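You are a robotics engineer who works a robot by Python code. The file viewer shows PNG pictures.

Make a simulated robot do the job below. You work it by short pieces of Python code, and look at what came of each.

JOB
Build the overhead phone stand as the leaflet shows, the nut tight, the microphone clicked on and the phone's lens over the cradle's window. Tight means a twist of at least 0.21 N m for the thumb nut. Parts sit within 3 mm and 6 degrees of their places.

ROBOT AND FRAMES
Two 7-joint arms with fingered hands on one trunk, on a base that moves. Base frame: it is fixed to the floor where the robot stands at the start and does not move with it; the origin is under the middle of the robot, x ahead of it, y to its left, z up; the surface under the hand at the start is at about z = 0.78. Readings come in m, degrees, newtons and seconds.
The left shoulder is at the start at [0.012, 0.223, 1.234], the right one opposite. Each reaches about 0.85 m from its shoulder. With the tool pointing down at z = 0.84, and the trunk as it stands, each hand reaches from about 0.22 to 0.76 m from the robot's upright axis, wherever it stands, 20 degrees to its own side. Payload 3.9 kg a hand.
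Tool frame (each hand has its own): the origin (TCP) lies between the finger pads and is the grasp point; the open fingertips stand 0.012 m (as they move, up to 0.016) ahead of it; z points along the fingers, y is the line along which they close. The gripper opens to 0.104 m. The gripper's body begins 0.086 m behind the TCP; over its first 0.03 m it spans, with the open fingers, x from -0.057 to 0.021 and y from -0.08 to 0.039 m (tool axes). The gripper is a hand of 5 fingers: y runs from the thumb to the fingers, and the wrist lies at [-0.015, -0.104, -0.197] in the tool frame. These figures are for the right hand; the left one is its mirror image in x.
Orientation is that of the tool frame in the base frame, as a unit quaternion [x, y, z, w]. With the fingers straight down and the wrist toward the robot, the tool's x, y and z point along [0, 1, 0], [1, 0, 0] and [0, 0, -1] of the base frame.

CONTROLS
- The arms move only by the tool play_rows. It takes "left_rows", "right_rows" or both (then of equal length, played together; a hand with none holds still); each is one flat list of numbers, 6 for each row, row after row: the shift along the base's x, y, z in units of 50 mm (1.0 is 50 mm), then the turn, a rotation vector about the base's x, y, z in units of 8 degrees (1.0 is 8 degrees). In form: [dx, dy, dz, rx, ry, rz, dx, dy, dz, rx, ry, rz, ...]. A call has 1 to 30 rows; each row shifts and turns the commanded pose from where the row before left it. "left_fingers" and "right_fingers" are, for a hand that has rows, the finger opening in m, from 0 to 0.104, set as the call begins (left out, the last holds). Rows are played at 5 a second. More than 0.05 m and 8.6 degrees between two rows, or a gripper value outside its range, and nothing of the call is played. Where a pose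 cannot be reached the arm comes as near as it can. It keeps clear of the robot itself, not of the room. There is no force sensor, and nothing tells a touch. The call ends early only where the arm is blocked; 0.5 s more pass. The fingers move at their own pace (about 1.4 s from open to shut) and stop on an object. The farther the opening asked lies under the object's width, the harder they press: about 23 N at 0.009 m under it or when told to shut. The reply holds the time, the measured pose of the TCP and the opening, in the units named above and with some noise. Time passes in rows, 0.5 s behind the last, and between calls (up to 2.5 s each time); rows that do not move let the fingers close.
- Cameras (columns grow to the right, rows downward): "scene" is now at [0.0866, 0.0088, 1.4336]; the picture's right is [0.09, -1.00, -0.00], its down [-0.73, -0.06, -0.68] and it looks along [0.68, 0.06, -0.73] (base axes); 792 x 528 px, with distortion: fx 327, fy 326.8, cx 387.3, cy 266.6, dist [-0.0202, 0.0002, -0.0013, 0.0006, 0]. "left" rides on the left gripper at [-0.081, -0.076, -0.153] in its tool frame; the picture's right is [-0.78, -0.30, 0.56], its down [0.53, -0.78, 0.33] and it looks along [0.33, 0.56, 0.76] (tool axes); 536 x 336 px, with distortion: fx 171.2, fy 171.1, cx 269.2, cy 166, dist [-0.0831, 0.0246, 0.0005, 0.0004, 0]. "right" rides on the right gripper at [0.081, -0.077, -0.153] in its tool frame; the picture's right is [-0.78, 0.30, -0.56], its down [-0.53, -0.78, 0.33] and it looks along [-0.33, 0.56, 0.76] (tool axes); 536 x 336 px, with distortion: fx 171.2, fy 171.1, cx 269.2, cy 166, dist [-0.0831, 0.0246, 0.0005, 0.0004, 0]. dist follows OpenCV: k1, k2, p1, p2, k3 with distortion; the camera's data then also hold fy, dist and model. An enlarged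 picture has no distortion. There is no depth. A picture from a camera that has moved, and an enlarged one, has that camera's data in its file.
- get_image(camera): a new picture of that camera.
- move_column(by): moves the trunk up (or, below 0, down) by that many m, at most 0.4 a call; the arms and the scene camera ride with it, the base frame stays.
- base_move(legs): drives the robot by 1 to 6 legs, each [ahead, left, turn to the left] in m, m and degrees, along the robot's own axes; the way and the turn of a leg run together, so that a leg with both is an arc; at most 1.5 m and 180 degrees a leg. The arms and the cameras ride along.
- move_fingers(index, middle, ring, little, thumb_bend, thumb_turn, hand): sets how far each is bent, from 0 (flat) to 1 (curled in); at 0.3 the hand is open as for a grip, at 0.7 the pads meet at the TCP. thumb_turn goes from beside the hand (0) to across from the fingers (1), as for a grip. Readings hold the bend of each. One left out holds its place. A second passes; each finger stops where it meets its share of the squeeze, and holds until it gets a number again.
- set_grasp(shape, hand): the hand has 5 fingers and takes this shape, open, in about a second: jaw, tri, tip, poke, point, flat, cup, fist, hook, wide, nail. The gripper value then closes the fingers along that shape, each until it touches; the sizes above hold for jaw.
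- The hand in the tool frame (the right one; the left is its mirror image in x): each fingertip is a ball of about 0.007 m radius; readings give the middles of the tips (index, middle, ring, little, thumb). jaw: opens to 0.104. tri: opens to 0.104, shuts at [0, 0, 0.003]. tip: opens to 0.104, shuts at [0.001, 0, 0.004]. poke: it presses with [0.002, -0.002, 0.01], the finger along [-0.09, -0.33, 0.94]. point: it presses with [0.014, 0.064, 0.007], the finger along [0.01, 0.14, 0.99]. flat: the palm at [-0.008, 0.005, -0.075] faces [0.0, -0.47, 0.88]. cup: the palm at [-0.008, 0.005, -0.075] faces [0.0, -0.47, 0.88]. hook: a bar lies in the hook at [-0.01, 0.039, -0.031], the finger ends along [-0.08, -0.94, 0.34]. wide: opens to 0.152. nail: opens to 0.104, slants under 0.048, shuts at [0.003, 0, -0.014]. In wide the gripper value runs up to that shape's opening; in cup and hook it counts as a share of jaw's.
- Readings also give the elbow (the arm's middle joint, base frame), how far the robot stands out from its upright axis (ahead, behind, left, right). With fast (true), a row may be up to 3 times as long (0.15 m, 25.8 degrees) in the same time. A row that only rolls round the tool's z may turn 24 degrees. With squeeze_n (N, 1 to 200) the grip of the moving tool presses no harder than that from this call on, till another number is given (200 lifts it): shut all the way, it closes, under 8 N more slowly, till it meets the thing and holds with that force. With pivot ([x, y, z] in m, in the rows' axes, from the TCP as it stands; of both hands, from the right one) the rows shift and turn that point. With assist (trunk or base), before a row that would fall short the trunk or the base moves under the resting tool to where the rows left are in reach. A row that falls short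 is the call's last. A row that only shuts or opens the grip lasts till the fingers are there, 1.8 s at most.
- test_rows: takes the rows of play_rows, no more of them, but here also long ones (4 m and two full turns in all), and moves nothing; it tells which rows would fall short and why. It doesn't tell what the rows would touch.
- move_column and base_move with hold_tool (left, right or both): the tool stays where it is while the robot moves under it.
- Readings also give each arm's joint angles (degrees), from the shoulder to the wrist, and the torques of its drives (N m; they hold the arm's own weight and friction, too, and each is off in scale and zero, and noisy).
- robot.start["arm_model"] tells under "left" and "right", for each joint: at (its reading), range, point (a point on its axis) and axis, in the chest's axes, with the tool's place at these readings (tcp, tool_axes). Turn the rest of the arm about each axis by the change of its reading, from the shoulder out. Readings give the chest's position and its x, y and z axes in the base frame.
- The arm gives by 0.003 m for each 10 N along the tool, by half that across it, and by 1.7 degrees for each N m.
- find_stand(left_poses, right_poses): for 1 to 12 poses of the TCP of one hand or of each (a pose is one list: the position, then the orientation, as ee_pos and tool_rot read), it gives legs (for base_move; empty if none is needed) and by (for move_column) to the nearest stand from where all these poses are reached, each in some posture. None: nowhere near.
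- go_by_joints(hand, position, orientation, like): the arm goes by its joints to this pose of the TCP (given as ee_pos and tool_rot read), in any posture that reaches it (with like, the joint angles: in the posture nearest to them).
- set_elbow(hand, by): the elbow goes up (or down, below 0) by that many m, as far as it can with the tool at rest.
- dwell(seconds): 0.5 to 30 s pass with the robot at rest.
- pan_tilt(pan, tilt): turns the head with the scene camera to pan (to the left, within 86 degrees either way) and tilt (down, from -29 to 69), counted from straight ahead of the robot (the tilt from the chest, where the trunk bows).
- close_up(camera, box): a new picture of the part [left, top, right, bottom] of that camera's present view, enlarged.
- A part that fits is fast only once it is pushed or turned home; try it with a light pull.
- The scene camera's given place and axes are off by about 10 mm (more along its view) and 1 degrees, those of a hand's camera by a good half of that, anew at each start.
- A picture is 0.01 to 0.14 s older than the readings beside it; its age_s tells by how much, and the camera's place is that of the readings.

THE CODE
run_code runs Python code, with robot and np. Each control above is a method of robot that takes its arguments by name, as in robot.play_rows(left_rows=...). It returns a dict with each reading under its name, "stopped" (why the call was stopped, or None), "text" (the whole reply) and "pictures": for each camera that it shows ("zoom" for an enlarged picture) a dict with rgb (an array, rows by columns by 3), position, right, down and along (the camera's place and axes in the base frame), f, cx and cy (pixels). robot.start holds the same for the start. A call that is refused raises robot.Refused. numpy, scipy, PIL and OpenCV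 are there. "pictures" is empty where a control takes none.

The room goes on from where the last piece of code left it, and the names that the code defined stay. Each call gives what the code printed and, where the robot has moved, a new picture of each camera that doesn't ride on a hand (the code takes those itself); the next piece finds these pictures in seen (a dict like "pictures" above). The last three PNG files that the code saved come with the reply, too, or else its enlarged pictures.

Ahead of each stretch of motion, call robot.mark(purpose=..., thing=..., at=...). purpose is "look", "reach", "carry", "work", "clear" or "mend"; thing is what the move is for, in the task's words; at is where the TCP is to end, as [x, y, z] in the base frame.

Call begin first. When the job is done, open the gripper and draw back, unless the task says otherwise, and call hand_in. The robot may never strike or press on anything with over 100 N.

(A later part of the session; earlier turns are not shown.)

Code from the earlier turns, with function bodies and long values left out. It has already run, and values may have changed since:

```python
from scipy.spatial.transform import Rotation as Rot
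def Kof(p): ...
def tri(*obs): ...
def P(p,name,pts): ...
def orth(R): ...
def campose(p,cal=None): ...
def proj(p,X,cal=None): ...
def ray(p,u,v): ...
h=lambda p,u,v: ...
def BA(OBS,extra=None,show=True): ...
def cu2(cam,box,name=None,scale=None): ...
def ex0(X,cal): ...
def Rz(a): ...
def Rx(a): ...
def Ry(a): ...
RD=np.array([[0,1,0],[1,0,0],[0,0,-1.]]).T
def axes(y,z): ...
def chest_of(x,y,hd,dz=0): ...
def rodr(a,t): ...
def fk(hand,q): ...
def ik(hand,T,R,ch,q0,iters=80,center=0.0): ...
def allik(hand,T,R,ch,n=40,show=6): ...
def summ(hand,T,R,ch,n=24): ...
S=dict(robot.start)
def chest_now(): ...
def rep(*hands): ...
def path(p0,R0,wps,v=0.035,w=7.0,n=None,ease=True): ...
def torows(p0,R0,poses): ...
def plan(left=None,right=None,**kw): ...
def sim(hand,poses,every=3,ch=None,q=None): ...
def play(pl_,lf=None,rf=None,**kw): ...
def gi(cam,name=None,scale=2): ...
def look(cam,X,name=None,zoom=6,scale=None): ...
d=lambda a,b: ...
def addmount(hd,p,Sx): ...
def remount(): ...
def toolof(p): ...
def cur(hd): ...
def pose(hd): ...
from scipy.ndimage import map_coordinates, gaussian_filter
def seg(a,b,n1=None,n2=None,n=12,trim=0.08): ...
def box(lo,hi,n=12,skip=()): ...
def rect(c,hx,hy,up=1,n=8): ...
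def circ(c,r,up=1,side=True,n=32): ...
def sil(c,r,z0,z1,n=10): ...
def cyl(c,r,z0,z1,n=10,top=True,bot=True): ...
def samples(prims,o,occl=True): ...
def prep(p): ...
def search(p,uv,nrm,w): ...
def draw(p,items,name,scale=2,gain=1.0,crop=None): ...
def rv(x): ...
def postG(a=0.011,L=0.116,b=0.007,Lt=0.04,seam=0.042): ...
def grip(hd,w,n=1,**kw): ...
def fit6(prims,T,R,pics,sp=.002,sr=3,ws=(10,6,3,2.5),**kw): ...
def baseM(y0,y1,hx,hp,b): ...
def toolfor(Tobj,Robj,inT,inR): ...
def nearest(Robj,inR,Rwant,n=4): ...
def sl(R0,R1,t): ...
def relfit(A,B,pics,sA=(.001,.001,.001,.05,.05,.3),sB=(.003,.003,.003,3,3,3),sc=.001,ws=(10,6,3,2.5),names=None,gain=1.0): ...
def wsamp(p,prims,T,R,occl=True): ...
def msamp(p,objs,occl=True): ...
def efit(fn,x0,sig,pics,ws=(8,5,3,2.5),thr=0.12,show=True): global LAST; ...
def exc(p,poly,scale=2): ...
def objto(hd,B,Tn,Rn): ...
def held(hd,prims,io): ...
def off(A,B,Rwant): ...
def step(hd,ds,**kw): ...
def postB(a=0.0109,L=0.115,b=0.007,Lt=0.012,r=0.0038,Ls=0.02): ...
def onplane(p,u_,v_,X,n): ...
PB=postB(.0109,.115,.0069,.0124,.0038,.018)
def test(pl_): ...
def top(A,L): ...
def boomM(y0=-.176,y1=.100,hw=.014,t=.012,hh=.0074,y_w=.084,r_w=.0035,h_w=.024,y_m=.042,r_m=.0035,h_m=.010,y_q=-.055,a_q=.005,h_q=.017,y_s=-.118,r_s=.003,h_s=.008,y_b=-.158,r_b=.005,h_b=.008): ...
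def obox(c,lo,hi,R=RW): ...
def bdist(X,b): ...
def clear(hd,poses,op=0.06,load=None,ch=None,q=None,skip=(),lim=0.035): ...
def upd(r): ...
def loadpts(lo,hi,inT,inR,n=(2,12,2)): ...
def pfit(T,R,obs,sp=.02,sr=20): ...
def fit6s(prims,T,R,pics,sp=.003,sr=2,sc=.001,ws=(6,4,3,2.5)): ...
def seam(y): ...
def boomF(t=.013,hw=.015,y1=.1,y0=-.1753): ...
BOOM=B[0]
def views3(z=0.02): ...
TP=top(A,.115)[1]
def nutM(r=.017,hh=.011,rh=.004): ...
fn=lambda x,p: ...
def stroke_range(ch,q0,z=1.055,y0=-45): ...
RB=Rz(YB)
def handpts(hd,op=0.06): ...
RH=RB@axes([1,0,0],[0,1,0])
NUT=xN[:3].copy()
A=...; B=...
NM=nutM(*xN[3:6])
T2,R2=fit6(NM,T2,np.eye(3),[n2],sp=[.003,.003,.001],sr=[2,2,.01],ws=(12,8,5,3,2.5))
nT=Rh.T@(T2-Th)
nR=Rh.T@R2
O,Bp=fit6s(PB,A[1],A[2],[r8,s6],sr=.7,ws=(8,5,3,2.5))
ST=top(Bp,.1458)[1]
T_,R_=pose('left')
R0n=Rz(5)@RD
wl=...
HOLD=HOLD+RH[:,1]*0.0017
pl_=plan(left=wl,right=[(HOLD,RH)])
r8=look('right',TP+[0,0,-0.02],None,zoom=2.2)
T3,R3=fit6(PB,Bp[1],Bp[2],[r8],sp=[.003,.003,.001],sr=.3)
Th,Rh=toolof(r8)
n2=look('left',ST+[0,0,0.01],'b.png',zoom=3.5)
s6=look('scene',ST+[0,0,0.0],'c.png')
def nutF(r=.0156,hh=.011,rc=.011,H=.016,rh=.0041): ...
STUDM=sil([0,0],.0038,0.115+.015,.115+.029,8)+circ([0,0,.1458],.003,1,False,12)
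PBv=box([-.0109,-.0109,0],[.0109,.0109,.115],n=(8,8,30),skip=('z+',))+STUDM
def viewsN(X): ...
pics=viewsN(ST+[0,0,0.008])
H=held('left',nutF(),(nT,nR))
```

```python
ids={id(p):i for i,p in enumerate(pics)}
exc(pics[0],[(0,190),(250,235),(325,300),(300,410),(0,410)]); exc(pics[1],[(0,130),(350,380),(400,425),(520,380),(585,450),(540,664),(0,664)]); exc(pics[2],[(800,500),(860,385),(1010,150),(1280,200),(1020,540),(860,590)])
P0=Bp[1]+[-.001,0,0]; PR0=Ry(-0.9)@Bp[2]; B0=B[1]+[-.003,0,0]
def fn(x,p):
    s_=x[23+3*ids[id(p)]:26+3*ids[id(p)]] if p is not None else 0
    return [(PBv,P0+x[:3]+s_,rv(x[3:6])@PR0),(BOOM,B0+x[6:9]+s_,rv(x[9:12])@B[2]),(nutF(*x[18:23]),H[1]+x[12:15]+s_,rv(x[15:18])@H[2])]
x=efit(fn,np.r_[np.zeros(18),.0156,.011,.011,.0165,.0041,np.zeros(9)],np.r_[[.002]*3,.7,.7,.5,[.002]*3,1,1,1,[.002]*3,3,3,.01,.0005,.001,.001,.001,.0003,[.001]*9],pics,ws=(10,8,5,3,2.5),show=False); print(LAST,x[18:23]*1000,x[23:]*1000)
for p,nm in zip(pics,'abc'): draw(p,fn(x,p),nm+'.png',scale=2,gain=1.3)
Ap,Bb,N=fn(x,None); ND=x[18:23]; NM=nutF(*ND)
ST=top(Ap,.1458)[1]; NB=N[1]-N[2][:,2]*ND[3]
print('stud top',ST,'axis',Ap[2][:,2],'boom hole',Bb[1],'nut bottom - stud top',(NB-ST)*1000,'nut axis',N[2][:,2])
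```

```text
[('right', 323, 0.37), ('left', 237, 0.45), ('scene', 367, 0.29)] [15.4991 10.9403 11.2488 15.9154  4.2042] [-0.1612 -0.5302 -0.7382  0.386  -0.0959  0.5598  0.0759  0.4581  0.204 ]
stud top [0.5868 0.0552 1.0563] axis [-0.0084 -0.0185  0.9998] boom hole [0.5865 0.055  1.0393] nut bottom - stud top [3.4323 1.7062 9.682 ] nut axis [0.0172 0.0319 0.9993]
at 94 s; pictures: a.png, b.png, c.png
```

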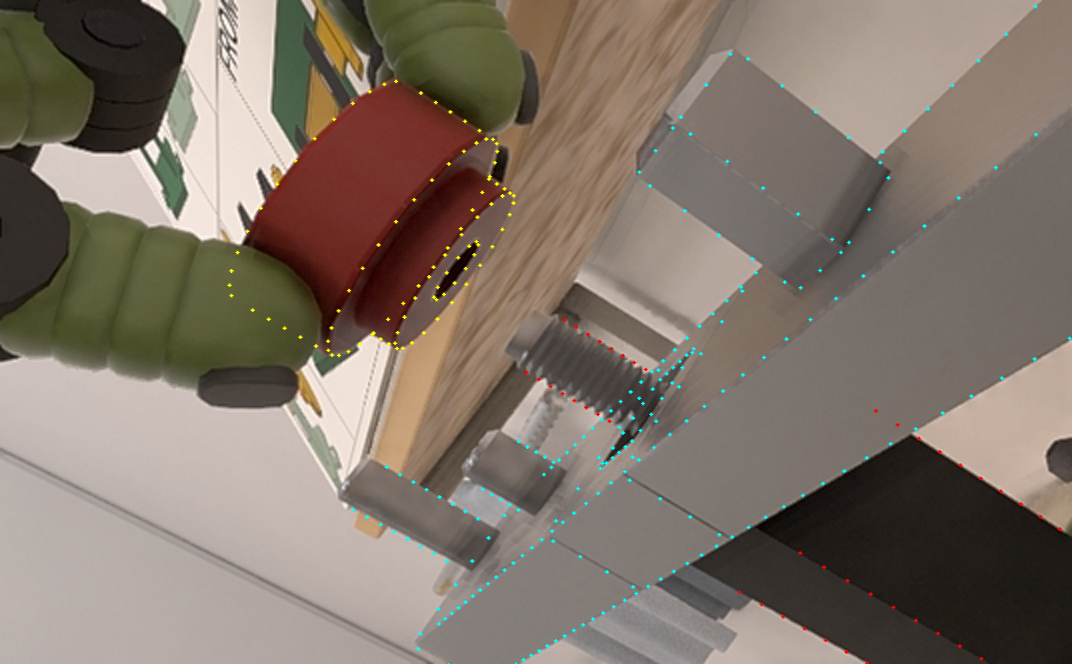

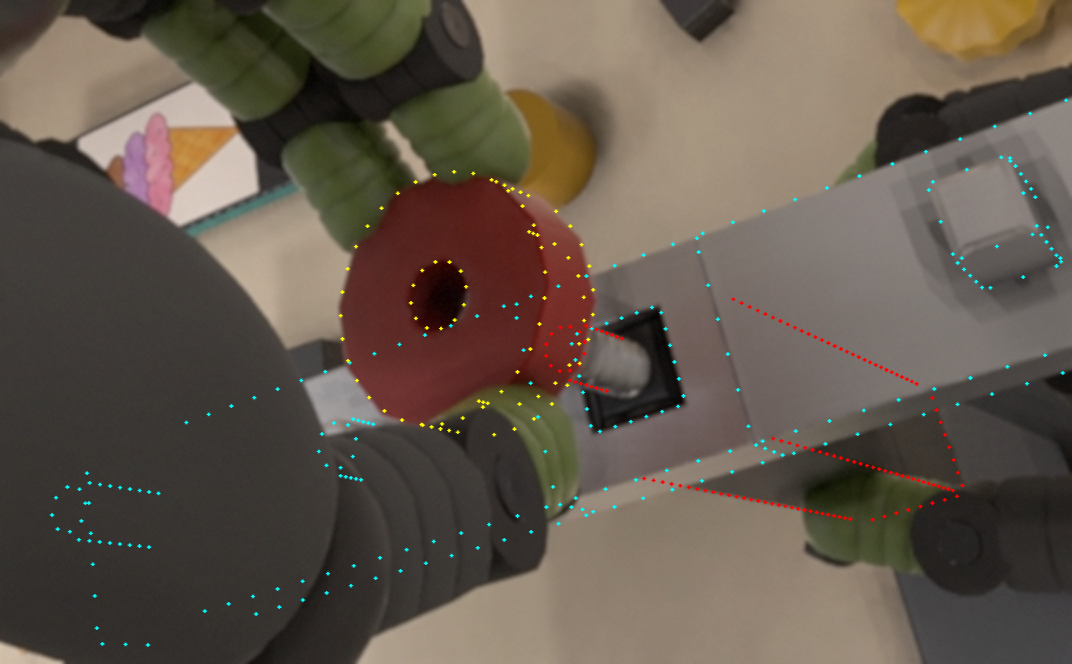

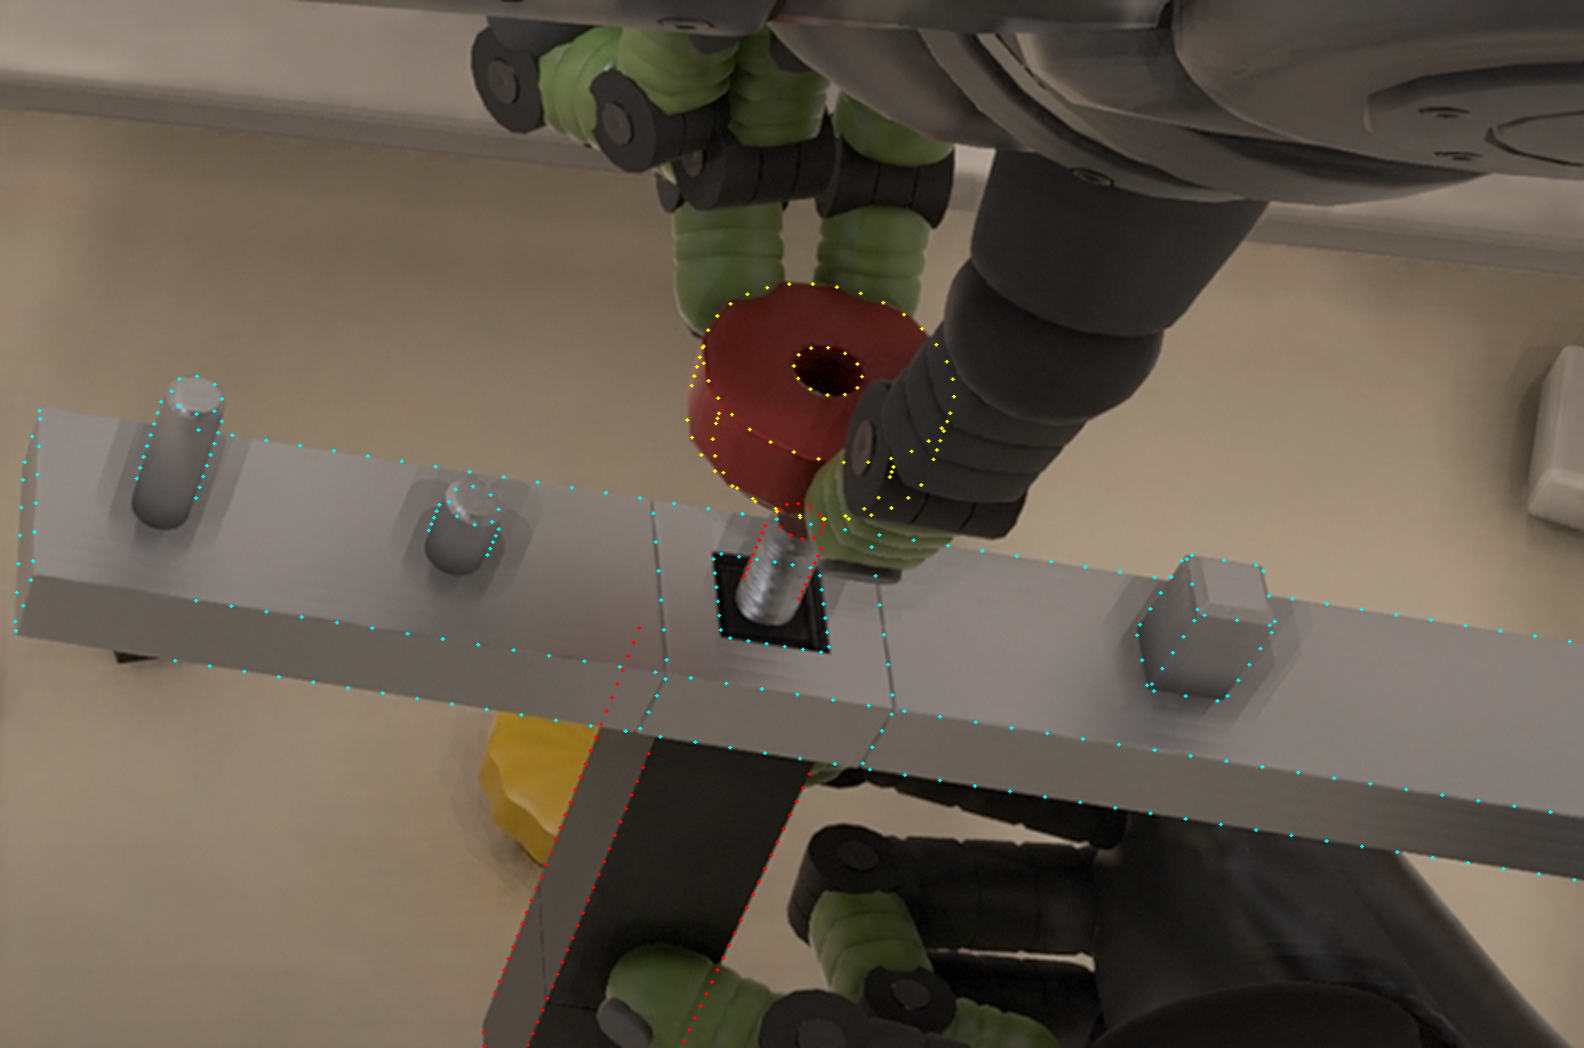

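```python
def align(R,ax):
    a=R[:,2]; v=np.cross(a,ax); return Rot.from_rotvec(v/np.linalg.norm(v)*np.arcsin(np.linalg.norm(v))).as_matrix()@R
AX=Ap[2][:,2]
tg,io=objto('left',N,ST+AX*(ND[3]+0.002),align(N[2],AX))
robot.mark(purpose='carry',thing='thumb nut',at=tg[0].tolist())
play(plan(left=[tg],n=3)); rep('left')
def fitN(H,sN=(.002,.002,.002,1.5,1.5,.01),names='abc',ws=(10,6,4,3,2.5),sb=1.0):
    global Ap,Bb,N,ST,AX,pics
    pics=viewsN(ST+[0,0,0.003]); ids={id(p):i for i,p in enumerate(pics)}
    def fn(x,p):
        s_=x[18+3*ids[id(p)]:21+3*ids[id(p)]] if p is not None else 0
        return [(PBv,Ap[1]+x[:3]+s_,rv(x[3:6])@Ap[2]),(BOOM,Bb[1]+x[6:9]+s_,rv(x[9:12])@Bb[2]),(NM,H[1]+x[12:15]+s_,rv(x[15:18])@H[2])]
    x=efit(fn,np.zeros(27),np.r_[[.001]*3,.5,.5,.5,[.001]*3,sb,1,1,sN,[.001]*9],pics,ws=ws,show=False); print(LAST)
    for p,nm in zip(pics,names): draw(p,fn(x,p),nm+'.png',scale=2 if p['cam']!='scene' else 1,gain=1.3)
    Ap,Bb,N=fn(x,None); ST=top(Ap,.1458)[1]; AX=Ap[2][:,2]; NB=N[1]-N[2][:,2]*ND[3]
    print('stud top',ST,'axis',AX,'| nut bottom - stud top',((NB-ST)*1000).round(2),'nut axis',N[2][:,2],'| boom rot',np.degrees(Rot.from_matrix(Bb[2]@RB.T).as_rotvec()).round(2),'gap',round((NB-Bb[1])@AX*1000,2))
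    return (NB-ST)*1000
e=fitN(held('left',NM,io))
```

```text
left [0.5867 0.0541 1.075 ] y [0.995 0.092 0.027] z [ 0.022  0.058 -0.998] open 0.0222 q [96.5, -9.4, -89.4, 90.5, 59.0, -101.5, 100.5] elb [0.5078, 0.3496, 1.2676]
t 95.3 stopped None base [0.1759, 0.2024, 0.1] out [0.464, 0.335, 0.284, 0.397]
[('right', 319, 0.51), ('left', 236, 0.58), ('scene', 382, 0.32)]
stud top [0.5873 0.0555 1.0554] axis [-0.0083 -0.0164  0.9998] | nut bottom - stud top [-2.51 -0.96  5.09] nut axis [ 0.0113 -0.0119  0.9999] | boom rot [ 4.16 -0.45  0.23] gap 21.14
at 95 s; pictures: scene, a.png, b.png, c.png
```

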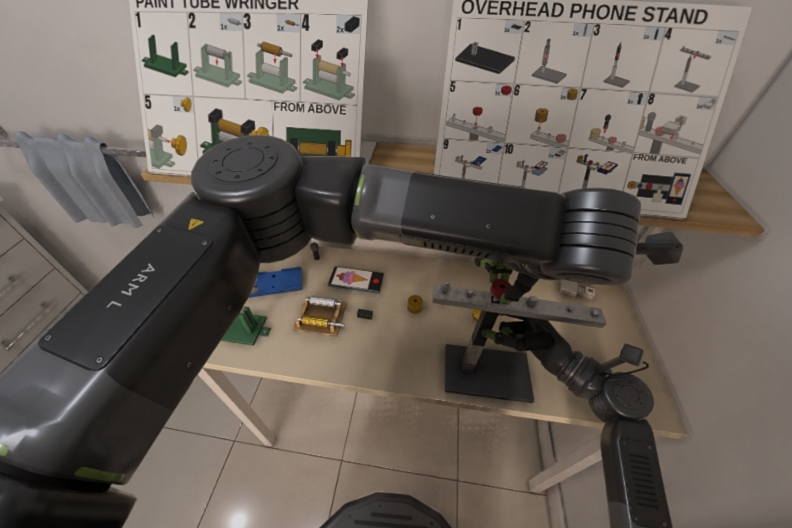

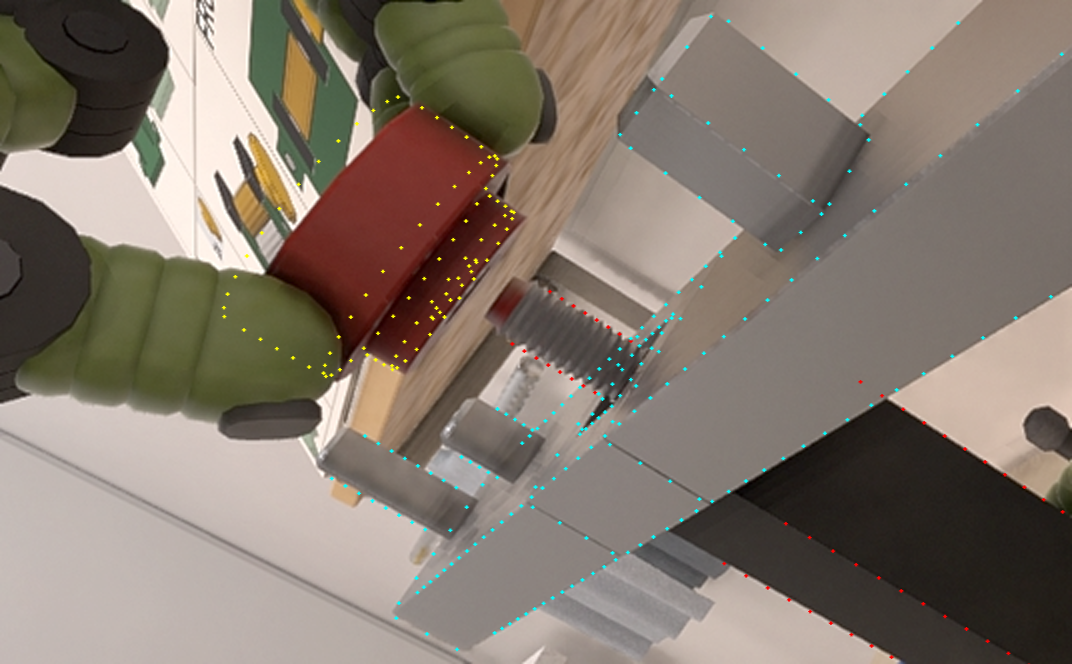

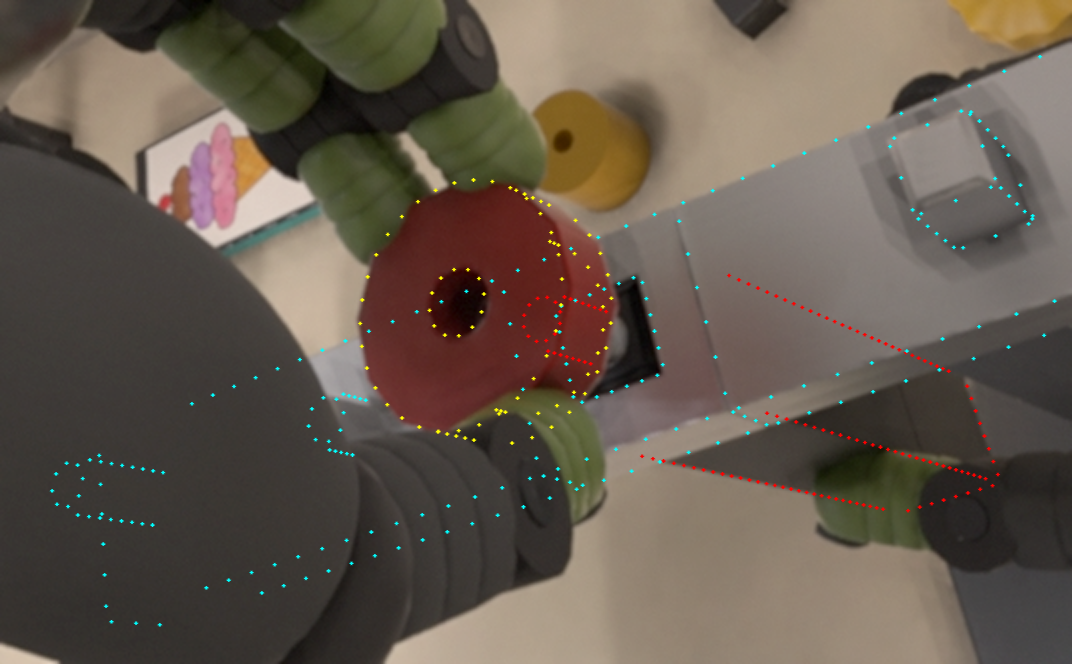

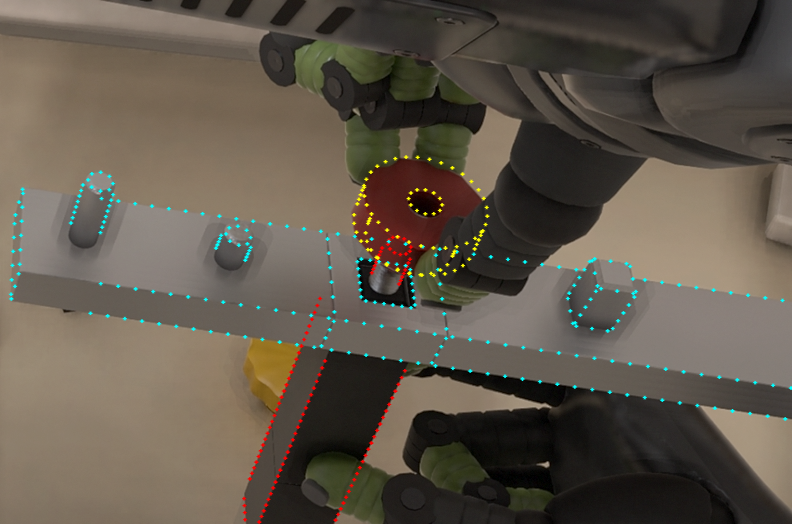

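```python
def gradimg(p):
    if '_gx' not in p:
        G=[gaussian_filter(g,1.2) for g in prep(p)]
        p['_gx']=np.stack([np.gradient(g,axis=1) for g in G],-1); p['_gy']=np.stack([np.gradient(g,axis=0) for g in G],-1)
    return p['_gx'],p['_gy']
def coarse(ob,pics,rng=(4,4,4),st=0.7,others=(),shifts=None):
    g=np.array(np.meshgrid(*[np.arange(-r,r+1e-6,st) if r>0 else [0] for r in rng])).reshape(3,-1).T/1000; sc=np.zeros(len(g))
    for k,p in enumerate(pics):
        s_=0 if shifts is None else shifts[k]
        P_,T_,V=wsamp(p,ob[0],ob[1]+s_,ob[2]); P_,T_=P_[V],T_[V]; uv=proj(p,P_); tg=proj(p,P_+1e-4*T_)-uv; tg/=np.linalg.norm(tg,axis=1)[:,None]+1e-12; nr=np.c_[-tg[:,1],tg[:,0]]
        J=np.stack([(proj(p,P_+1e-3*e)-uv)/1e-3 for e in np.eye(3)],-1); U=uv[None]+np.einsum('nij,gj->gni',J,g)
        gx,gy=gradimg(p); H_,W_=gx.shape[:2]; ins=(U[...,0]>1)&(U[...,0]<W_-2)&(U[...,1]>1)&(U[...,1]<H_-2); ii=np.clip(U.round().astype(int),0,[W_-1,H_-1])
        m=np.linalg.norm(gx[ii[...,1],ii[...,0]]*nr[None,:,0:1]+gy[ii[...,1],ii[...,0]]*nr[None,:,1:2],axis=-1)
        sc+=(np.sqrt(np.minimum(m,0.6))*ins*(p['_m'][ii[...,1],ii[...,0]]==0)).sum(1)
    d=g[sc.argmax()]; print('coarse',(d*1000).round(1)); return (ob[0],ob[1]+d,ob[2])
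def fitN(H,sN=(.002,.002,.002,1.5,1.5,.01),names='abc',ws=(6,4,3,2.5),sb=1.0,rng=(4,4,4)):
    global Ap,Bb,N,ST,AX,pics
    pics=viewsN(ST+[0,0,0.003]); ids={id(p):i for i,p in enumerate(pics)}
    sh=[]
    for p in pics:
        xs=efit(lambda x,p:[(PBv,Ap[1]+x,Ap[2]),(BOOM,Bb[1]+x,Bb[2])],np.zeros(3),[.0012]*3,[p],ws=(10,6,3),show=False); sh.append(xs)
    H=coarse(H,pics,rng,shifts=sh)
    def fn(x,p):
        s_=x[18+3*ids[id(p)]:21+3*ids[id(p)]]+sh[ids[id(p)]] if p is not None else 0
        return [(PBv,Ap[1]+x[:3]+s_,rv(x[3:6])@Ap[2]),(BOOM,Bb[1]+x[6:9]+s_,rv(x[9:12])@Bb[2]),(NM,H[1]+x[12:15]+s_,rv(x[15:18])@H[2])]
    x=efit(fn,np.zeros(27),np.r_[[.001]*3,.5,.5,.5,[.001]*3,sb,1,1,sN,[.001]*9],pics,ws=ws,show=False); print(LAST,'mean shift',(np.mean(sh,0)*1000).round(1))
    for p,nm in zip(pics,names): draw(p,fn(x,p),nm+'.png',scale=2 if p['cam']!='scene' else 1,gain=1.3)
    Ap,Bb,N=fn(x,None); ST=top(Ap,.1458)[1]; AX=Ap[2][:,2]; NB=N[1]-N[2][:,2]*ND[3]
    print('stud top',ST,'axis',AX,'| nut bottom - stud top',((NB-ST)*1000).round(2),'nut axis',N[2][:,2],'| boom rot',np.degrees(Rot.from_matrix(Bb[2]@RB.T).as_rotvec()).round(2),'gap',round((NB-Bb[1])@AX*1000,2))
    return (NB-ST)*1000
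e=fitN(held('left',NM,io))
```

```text
coarse [-1.2 -0.5 -1.2]
[('right', 308, 0.39), ('left', 238, 0.55), ('scene', 393, 0.31)] mean shift [ 0.3  0.1 -0. ]
stud top [0.5872 0.0555 1.055 ] axis [-0.01   -0.0153  0.9998] | nut bottom - stud top [-2.   -0.52  4.5 ] nut axis [-0.0042 -0.0546  0.9985] | boom rot [ 4.16 -0.34  0.24] gap 19.72
at 95 s; pictures: a.png, b.png, c.png
```

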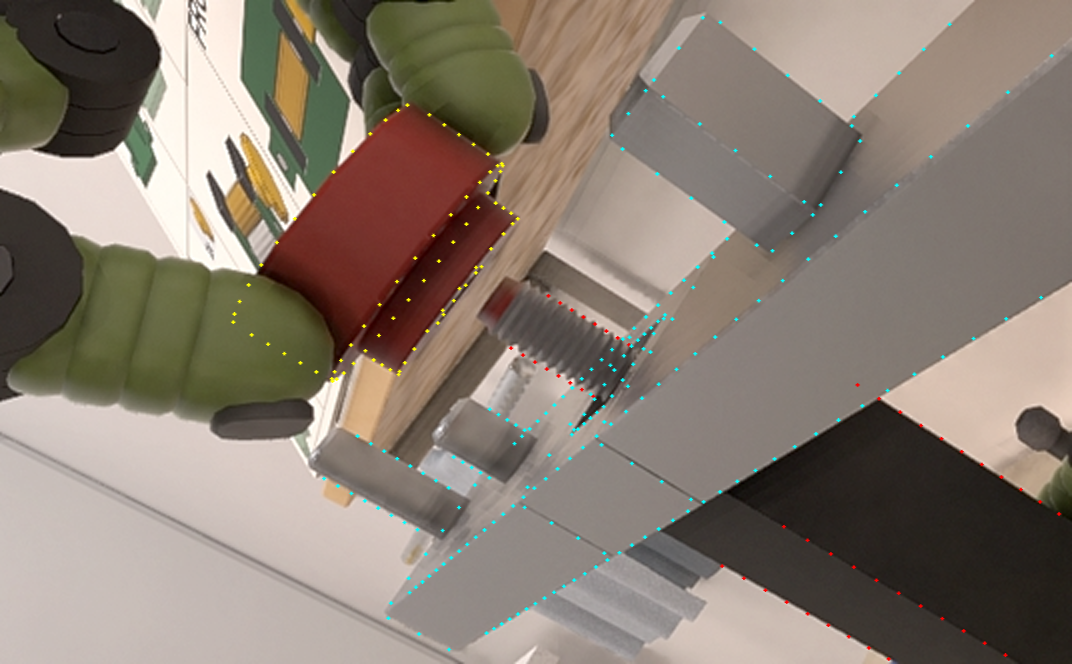

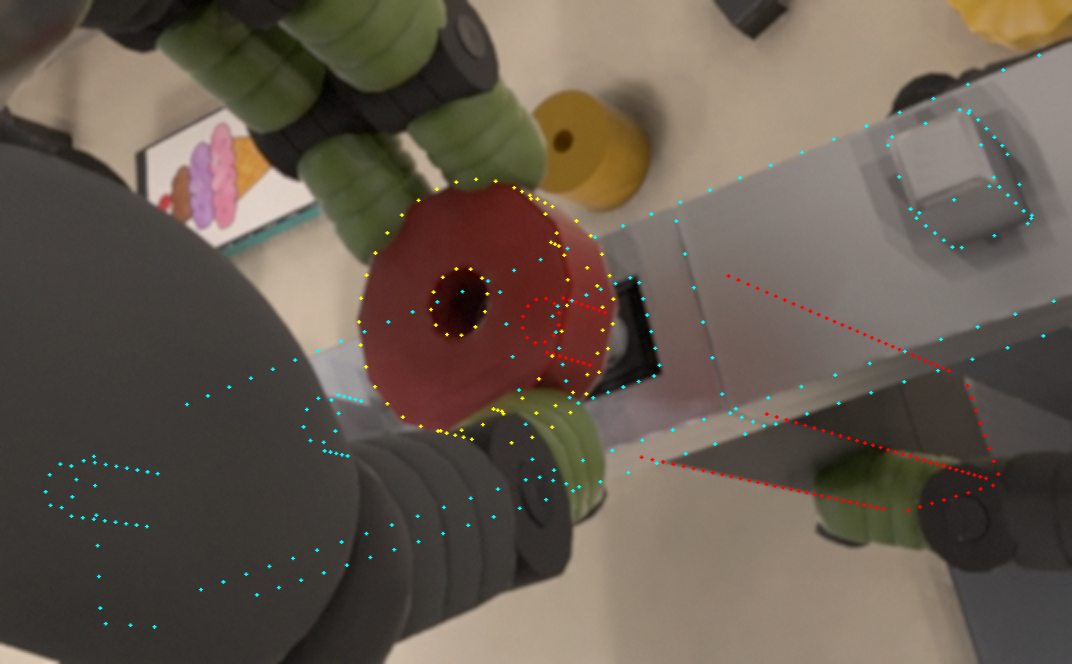

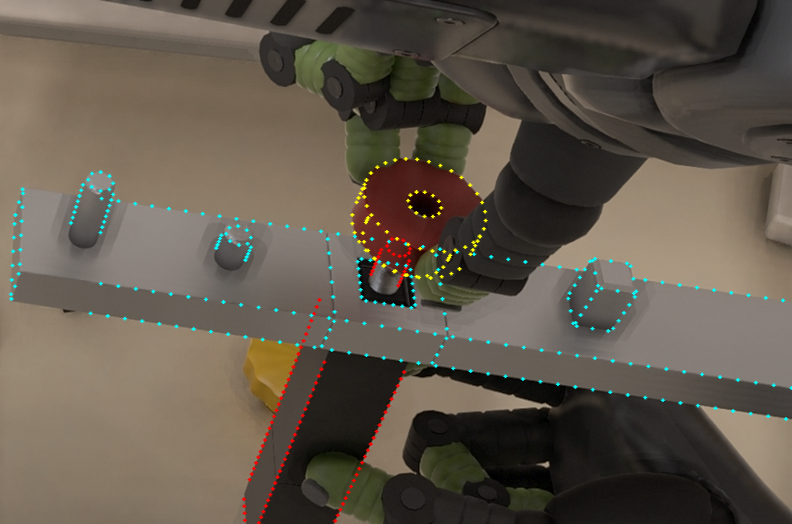

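```python
def retie():
    global Ap,ST
    Ap=(PBv,Ap[1]+[0,0,Bb[1][2]+0.017-top(Ap,.1458)[1][2]],Ap[2]); ST=top(Ap,.1458)[1]
retie()
AXm=AX+[0,-0.008,0]; AXm/=np.linalg.norm(AXm)
tg,io=objto('left',N,ST+AX*(ND[3]+0.0008),align(N[2],AXm))
play(plan(left=[tg],n=2)); rep('left'); print(S['left_joint torques'])
e=fitN(held('left',NM,io),rng=(2.8,2.8,2.8)); retie()
```

```text
left [0.5878 0.0555 1.0727] y [0.995 0.093 0.027] z [ 0.024  0.027 -0.999] open 0.0222 q [95.8, -8.2, -89.2, 91.7, 58.1, -100.4, 101.5] elb [0.509, 0.3577, 1.2668]
t 96.3 stopped None base [0.1759, 0.2024, 0.1] out [0.466, 0.335, 0.283, 0.397]
[15.56, 1.05, 6.74, -0.53, -0.64, -0.16, -0.19]
coarse [ 0.7 -0.7  0.7]
[('right', 331, 0.42), ('left', 235, 0.55), ('scene', 380, 0.31)] mean shift [-0.1  0.1 -0.2]
stud top [0.587  0.0553 1.0564] axis [-0.0105 -0.017   0.9998] | nut bottom - stud top [0.36 0.07 1.31] nut axis [-0.0037 -0.0213  0.9998] | boom rot [ 4.23 -0.36  0.19] gap 17.79
at 96 s; pictures: scene, a.png, b.png, c.png
```

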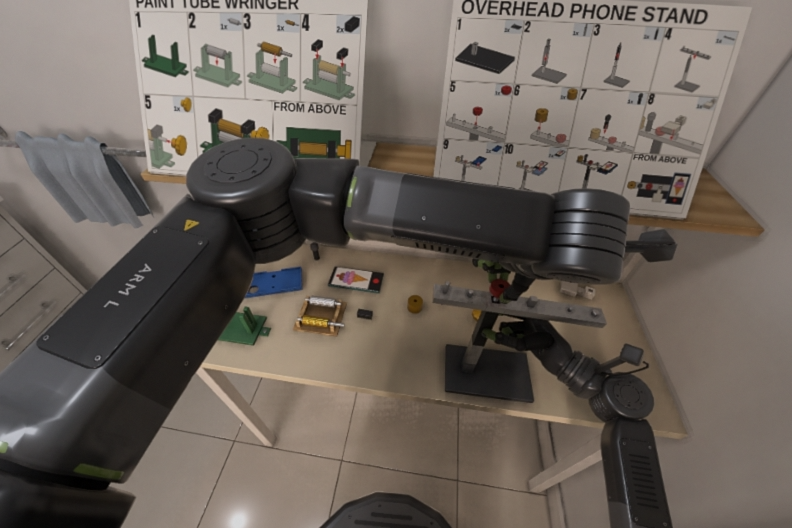

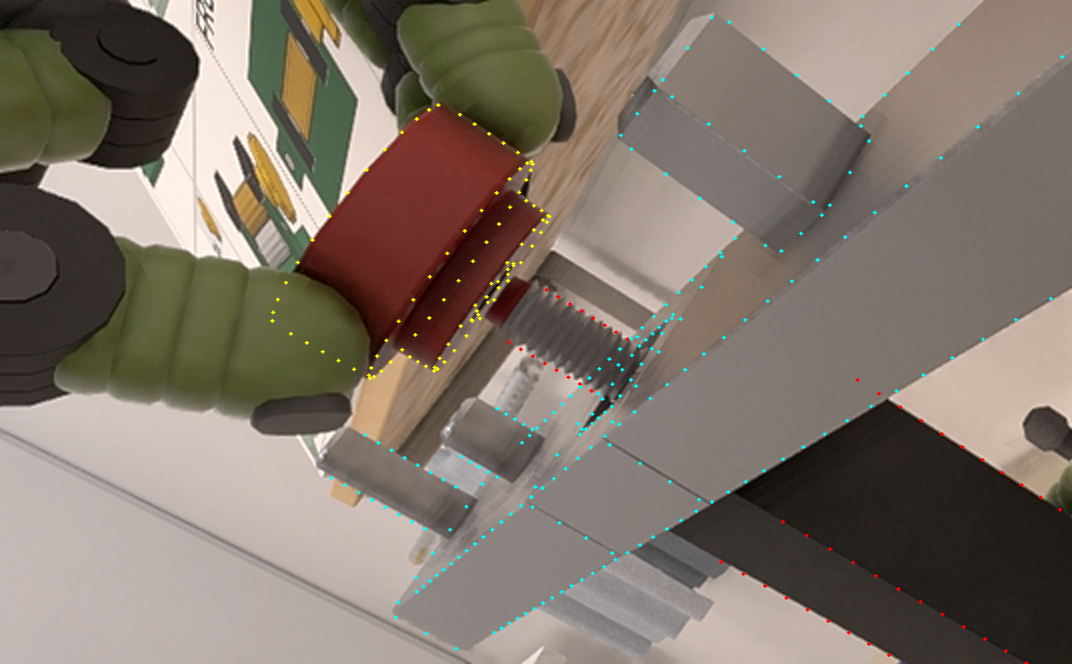

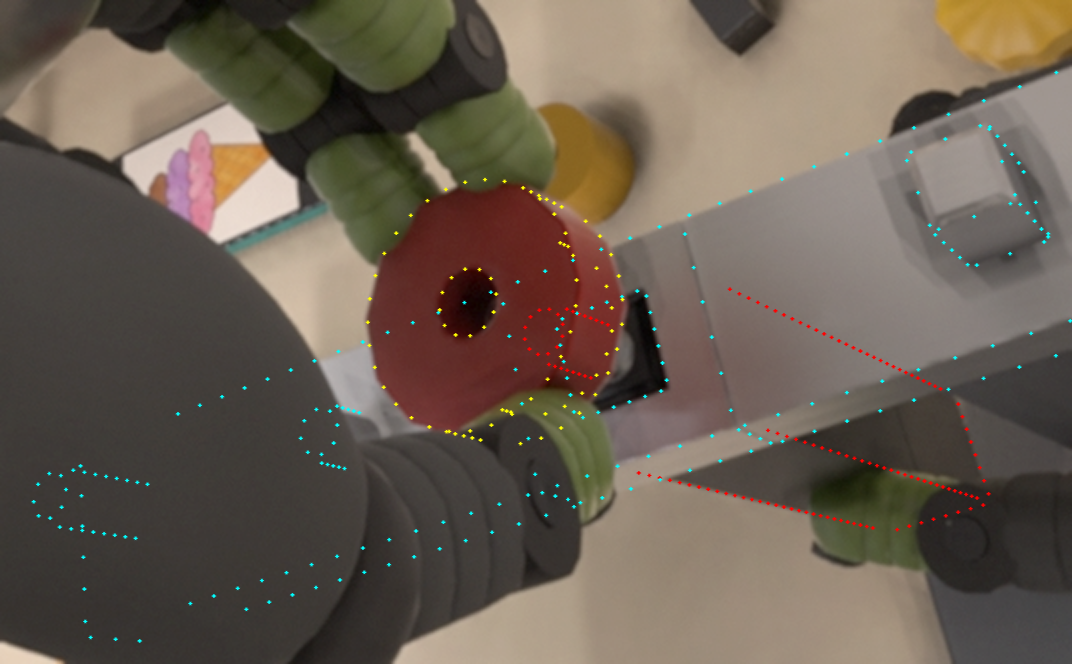

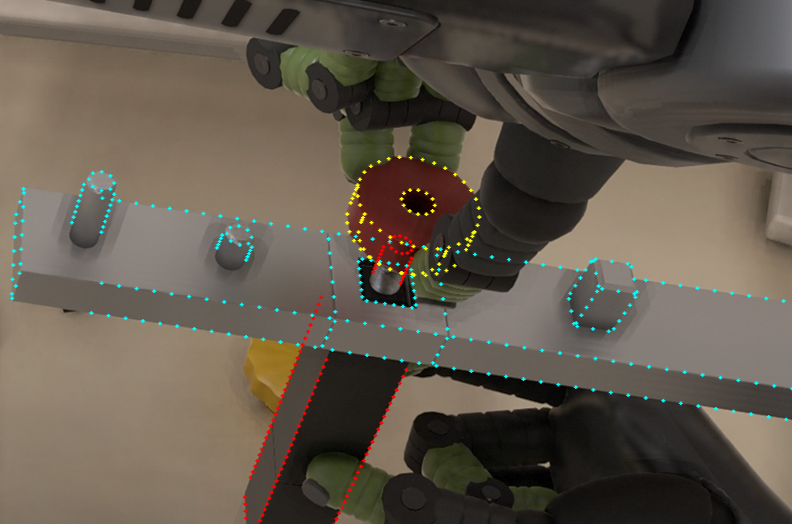

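```python
_,io=objto('left',N,ST,N[2])
step('left',[(-0.2,0,-2),(0,0,-2),(0,0,-2)]); rep('left'); print(S['left_joint torques'])
H=held('left',NM,io); print('pred gap',(H[1]-Bb[1])[2]*1000-16)
e=fitN(H,rng=(2.1,2.1,4.2),names='a'); retie()
```

```text
left [0.5872 0.0557 1.0668] y [0.995 0.092 0.027] z [ 0.024  0.026 -0.999] open 0.0223 q [95.2, -8.1, -89.7, 91.9, 57.5, -100.1, 101.8] elb [0.5115, 0.358, 1.2618]
t 97.1 stopped None base [0.1759, 0.2024, 0.1] out [0.466, 0.335, 0.283, 0.397]
[14.69, 0.55, 6.9, -0.67, -0.88, -0.09, -0.08]
pred gap 11.80948965674024
coarse [-0.   0.7  0. ]
[('right', 310, 0.43), ('left', 217, 0.57), ('scene', 367, 0.31)] mean shift [-0.2  0.2 -0.3]
stud top [0.587  0.0554 1.0566] axis [-0.0099 -0.0154  0.9998] | nut bottom - stud top [ 0.43  0.61 -4.85] nut axis [-0.0114 -0.0121  0.9999] | boom rot [ 4.14 -0.31  0.26] gap 11.74
at 97 s; pictures: scene, a.png
```

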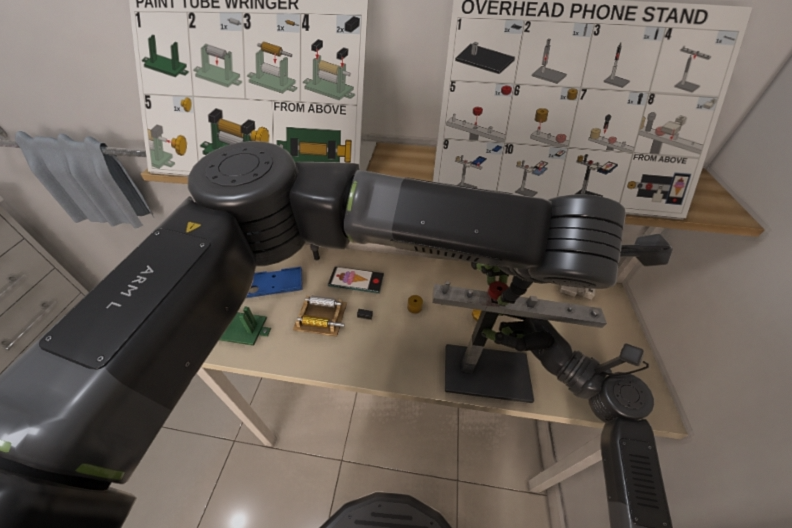

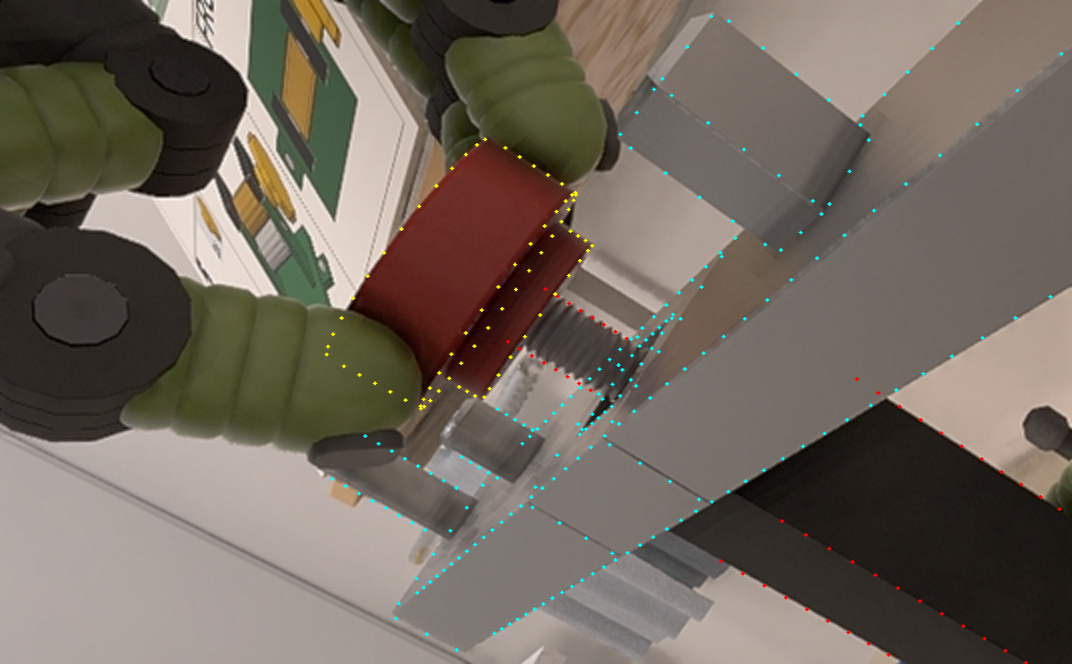

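```python
_,io=objto('left',N,ST,N[2]); g0=(N[1]-Bb[1])[2]*1000-16
step('left',[(-0.1,-0.1,-2),(0,0,-2),(0,0,-1.5)]); rep('left'); print(S['left_joint torques'])
H=held('left',NM,io); print('pred gap',(H[1]-Bb[1])[2]*1000-16)
e=fitN(H,rng=(2.1,2.1,4.2),names='a'); retie()
```

```text
left [0.5881 0.0569 1.061 ] y [0.995 0.092 0.027] z [ 0.025  0.026 -0.999] open 0.0223 q [94.6, -8.0, -90.2, 92.2, 57.0, -99.8, 102.2] elb [0.5089, 0.3593, 1.2571]
t 98.2 stopped None base [0.1759, 0.2024, 0.1] out [0.465, 0.335, 0.283, 0.396]
[15.2, 0.68, 6.92, -0.46, -0.64, -0.24, -0.16]
pred gap 5.937600177593495
coarse [-1.4 -1.4  0. ]
[('right', 282, 0.44), ('left', 222, 0.61), ('scene', 370, 0.32)] mean shift [ 0.2  1.  -0.3]
stud top [0.5871 0.0557 1.0569] axis [-0.0097 -0.0103  0.9999] | nut bottom - stud top [  0.14   0.43 -11.03] nut axis [-0.0109 -0.0075  0.9999] | boom rot [ 3.86 -0.34  0.29] gap 5.98
at 98 s; pictures: scene, a.png
```

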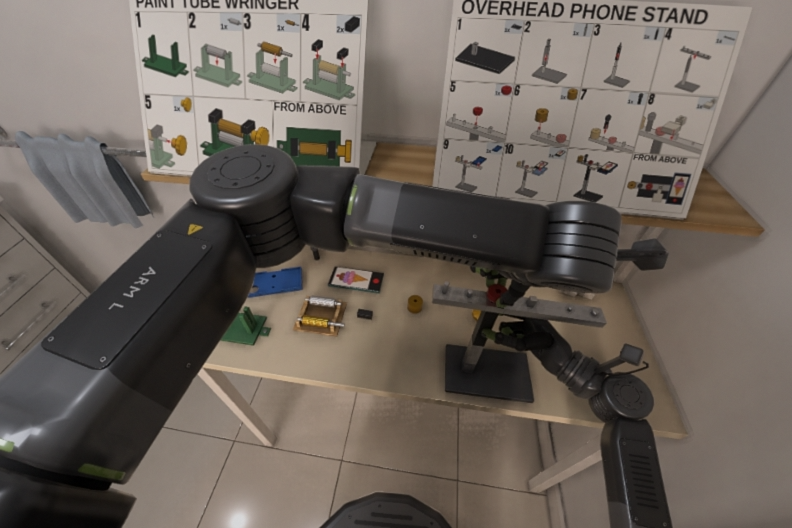

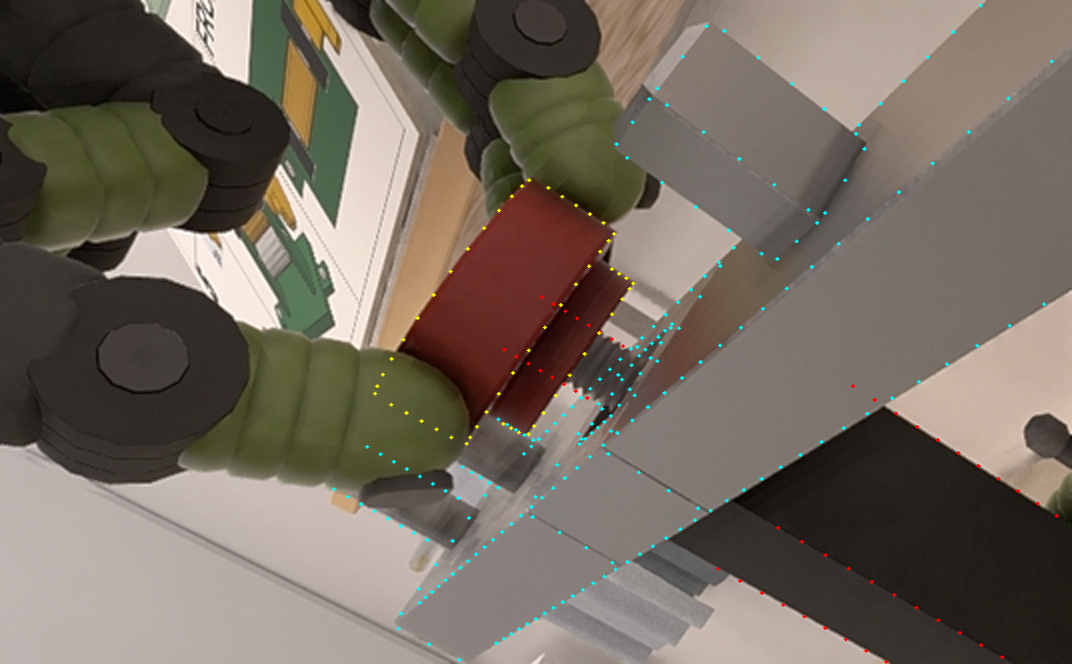

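```python
_,io=objto('left',N,ST,N[2])
step('left',[(0,-0.2,-2),(0,0,-2),(0,0,-1.5)]); rep('left'); print(S['left_joint torques'])
H=held('left',NM,io); print('pred gap',(H[1]-Bb[1])[2]*1000-16)
e=fitN(H,rng=(2.1,2.1,4.2),names='ab',sb=2); retie()
```

```text
left [0.5871 0.0559 1.0587] y [0.995 0.093 0.029] z [ 0.026  0.023 -0.999] open 0.0225 q [94.4, -8.0, -90.4, 92.3, 56.7, -99.7, 102.4] elb [0.5124, 0.3583, 1.2582]
t 99.3 stopped None base [0.1759, 0.2024, 0.1] out [0.465, 0.335, 0.283, 0.396]
[13.88, 0.43, 5.85, -0.44, -0.18, -0.18, -0.22]
pred gap 3.584551636573579
coarse [0.7 0.7 0. ]
[('right', 281, 0.41), ('left', 218, 0.57), ('scene', 379, 0.34)] mean shift [-0.5  0.7 -0.2]
stud top [0.5869 0.056  1.0568] axis [-0.0123 -0.0063  0.9999] | nut bottom - stud top [  0.31   0.   -12.8 ] nut axis [-0.0151 -0.0008  0.9999] | boom rot [ 3.6  -0.43  0.61] gap 4.39
at 99 s; pictures: scene, a.png, b.png
```

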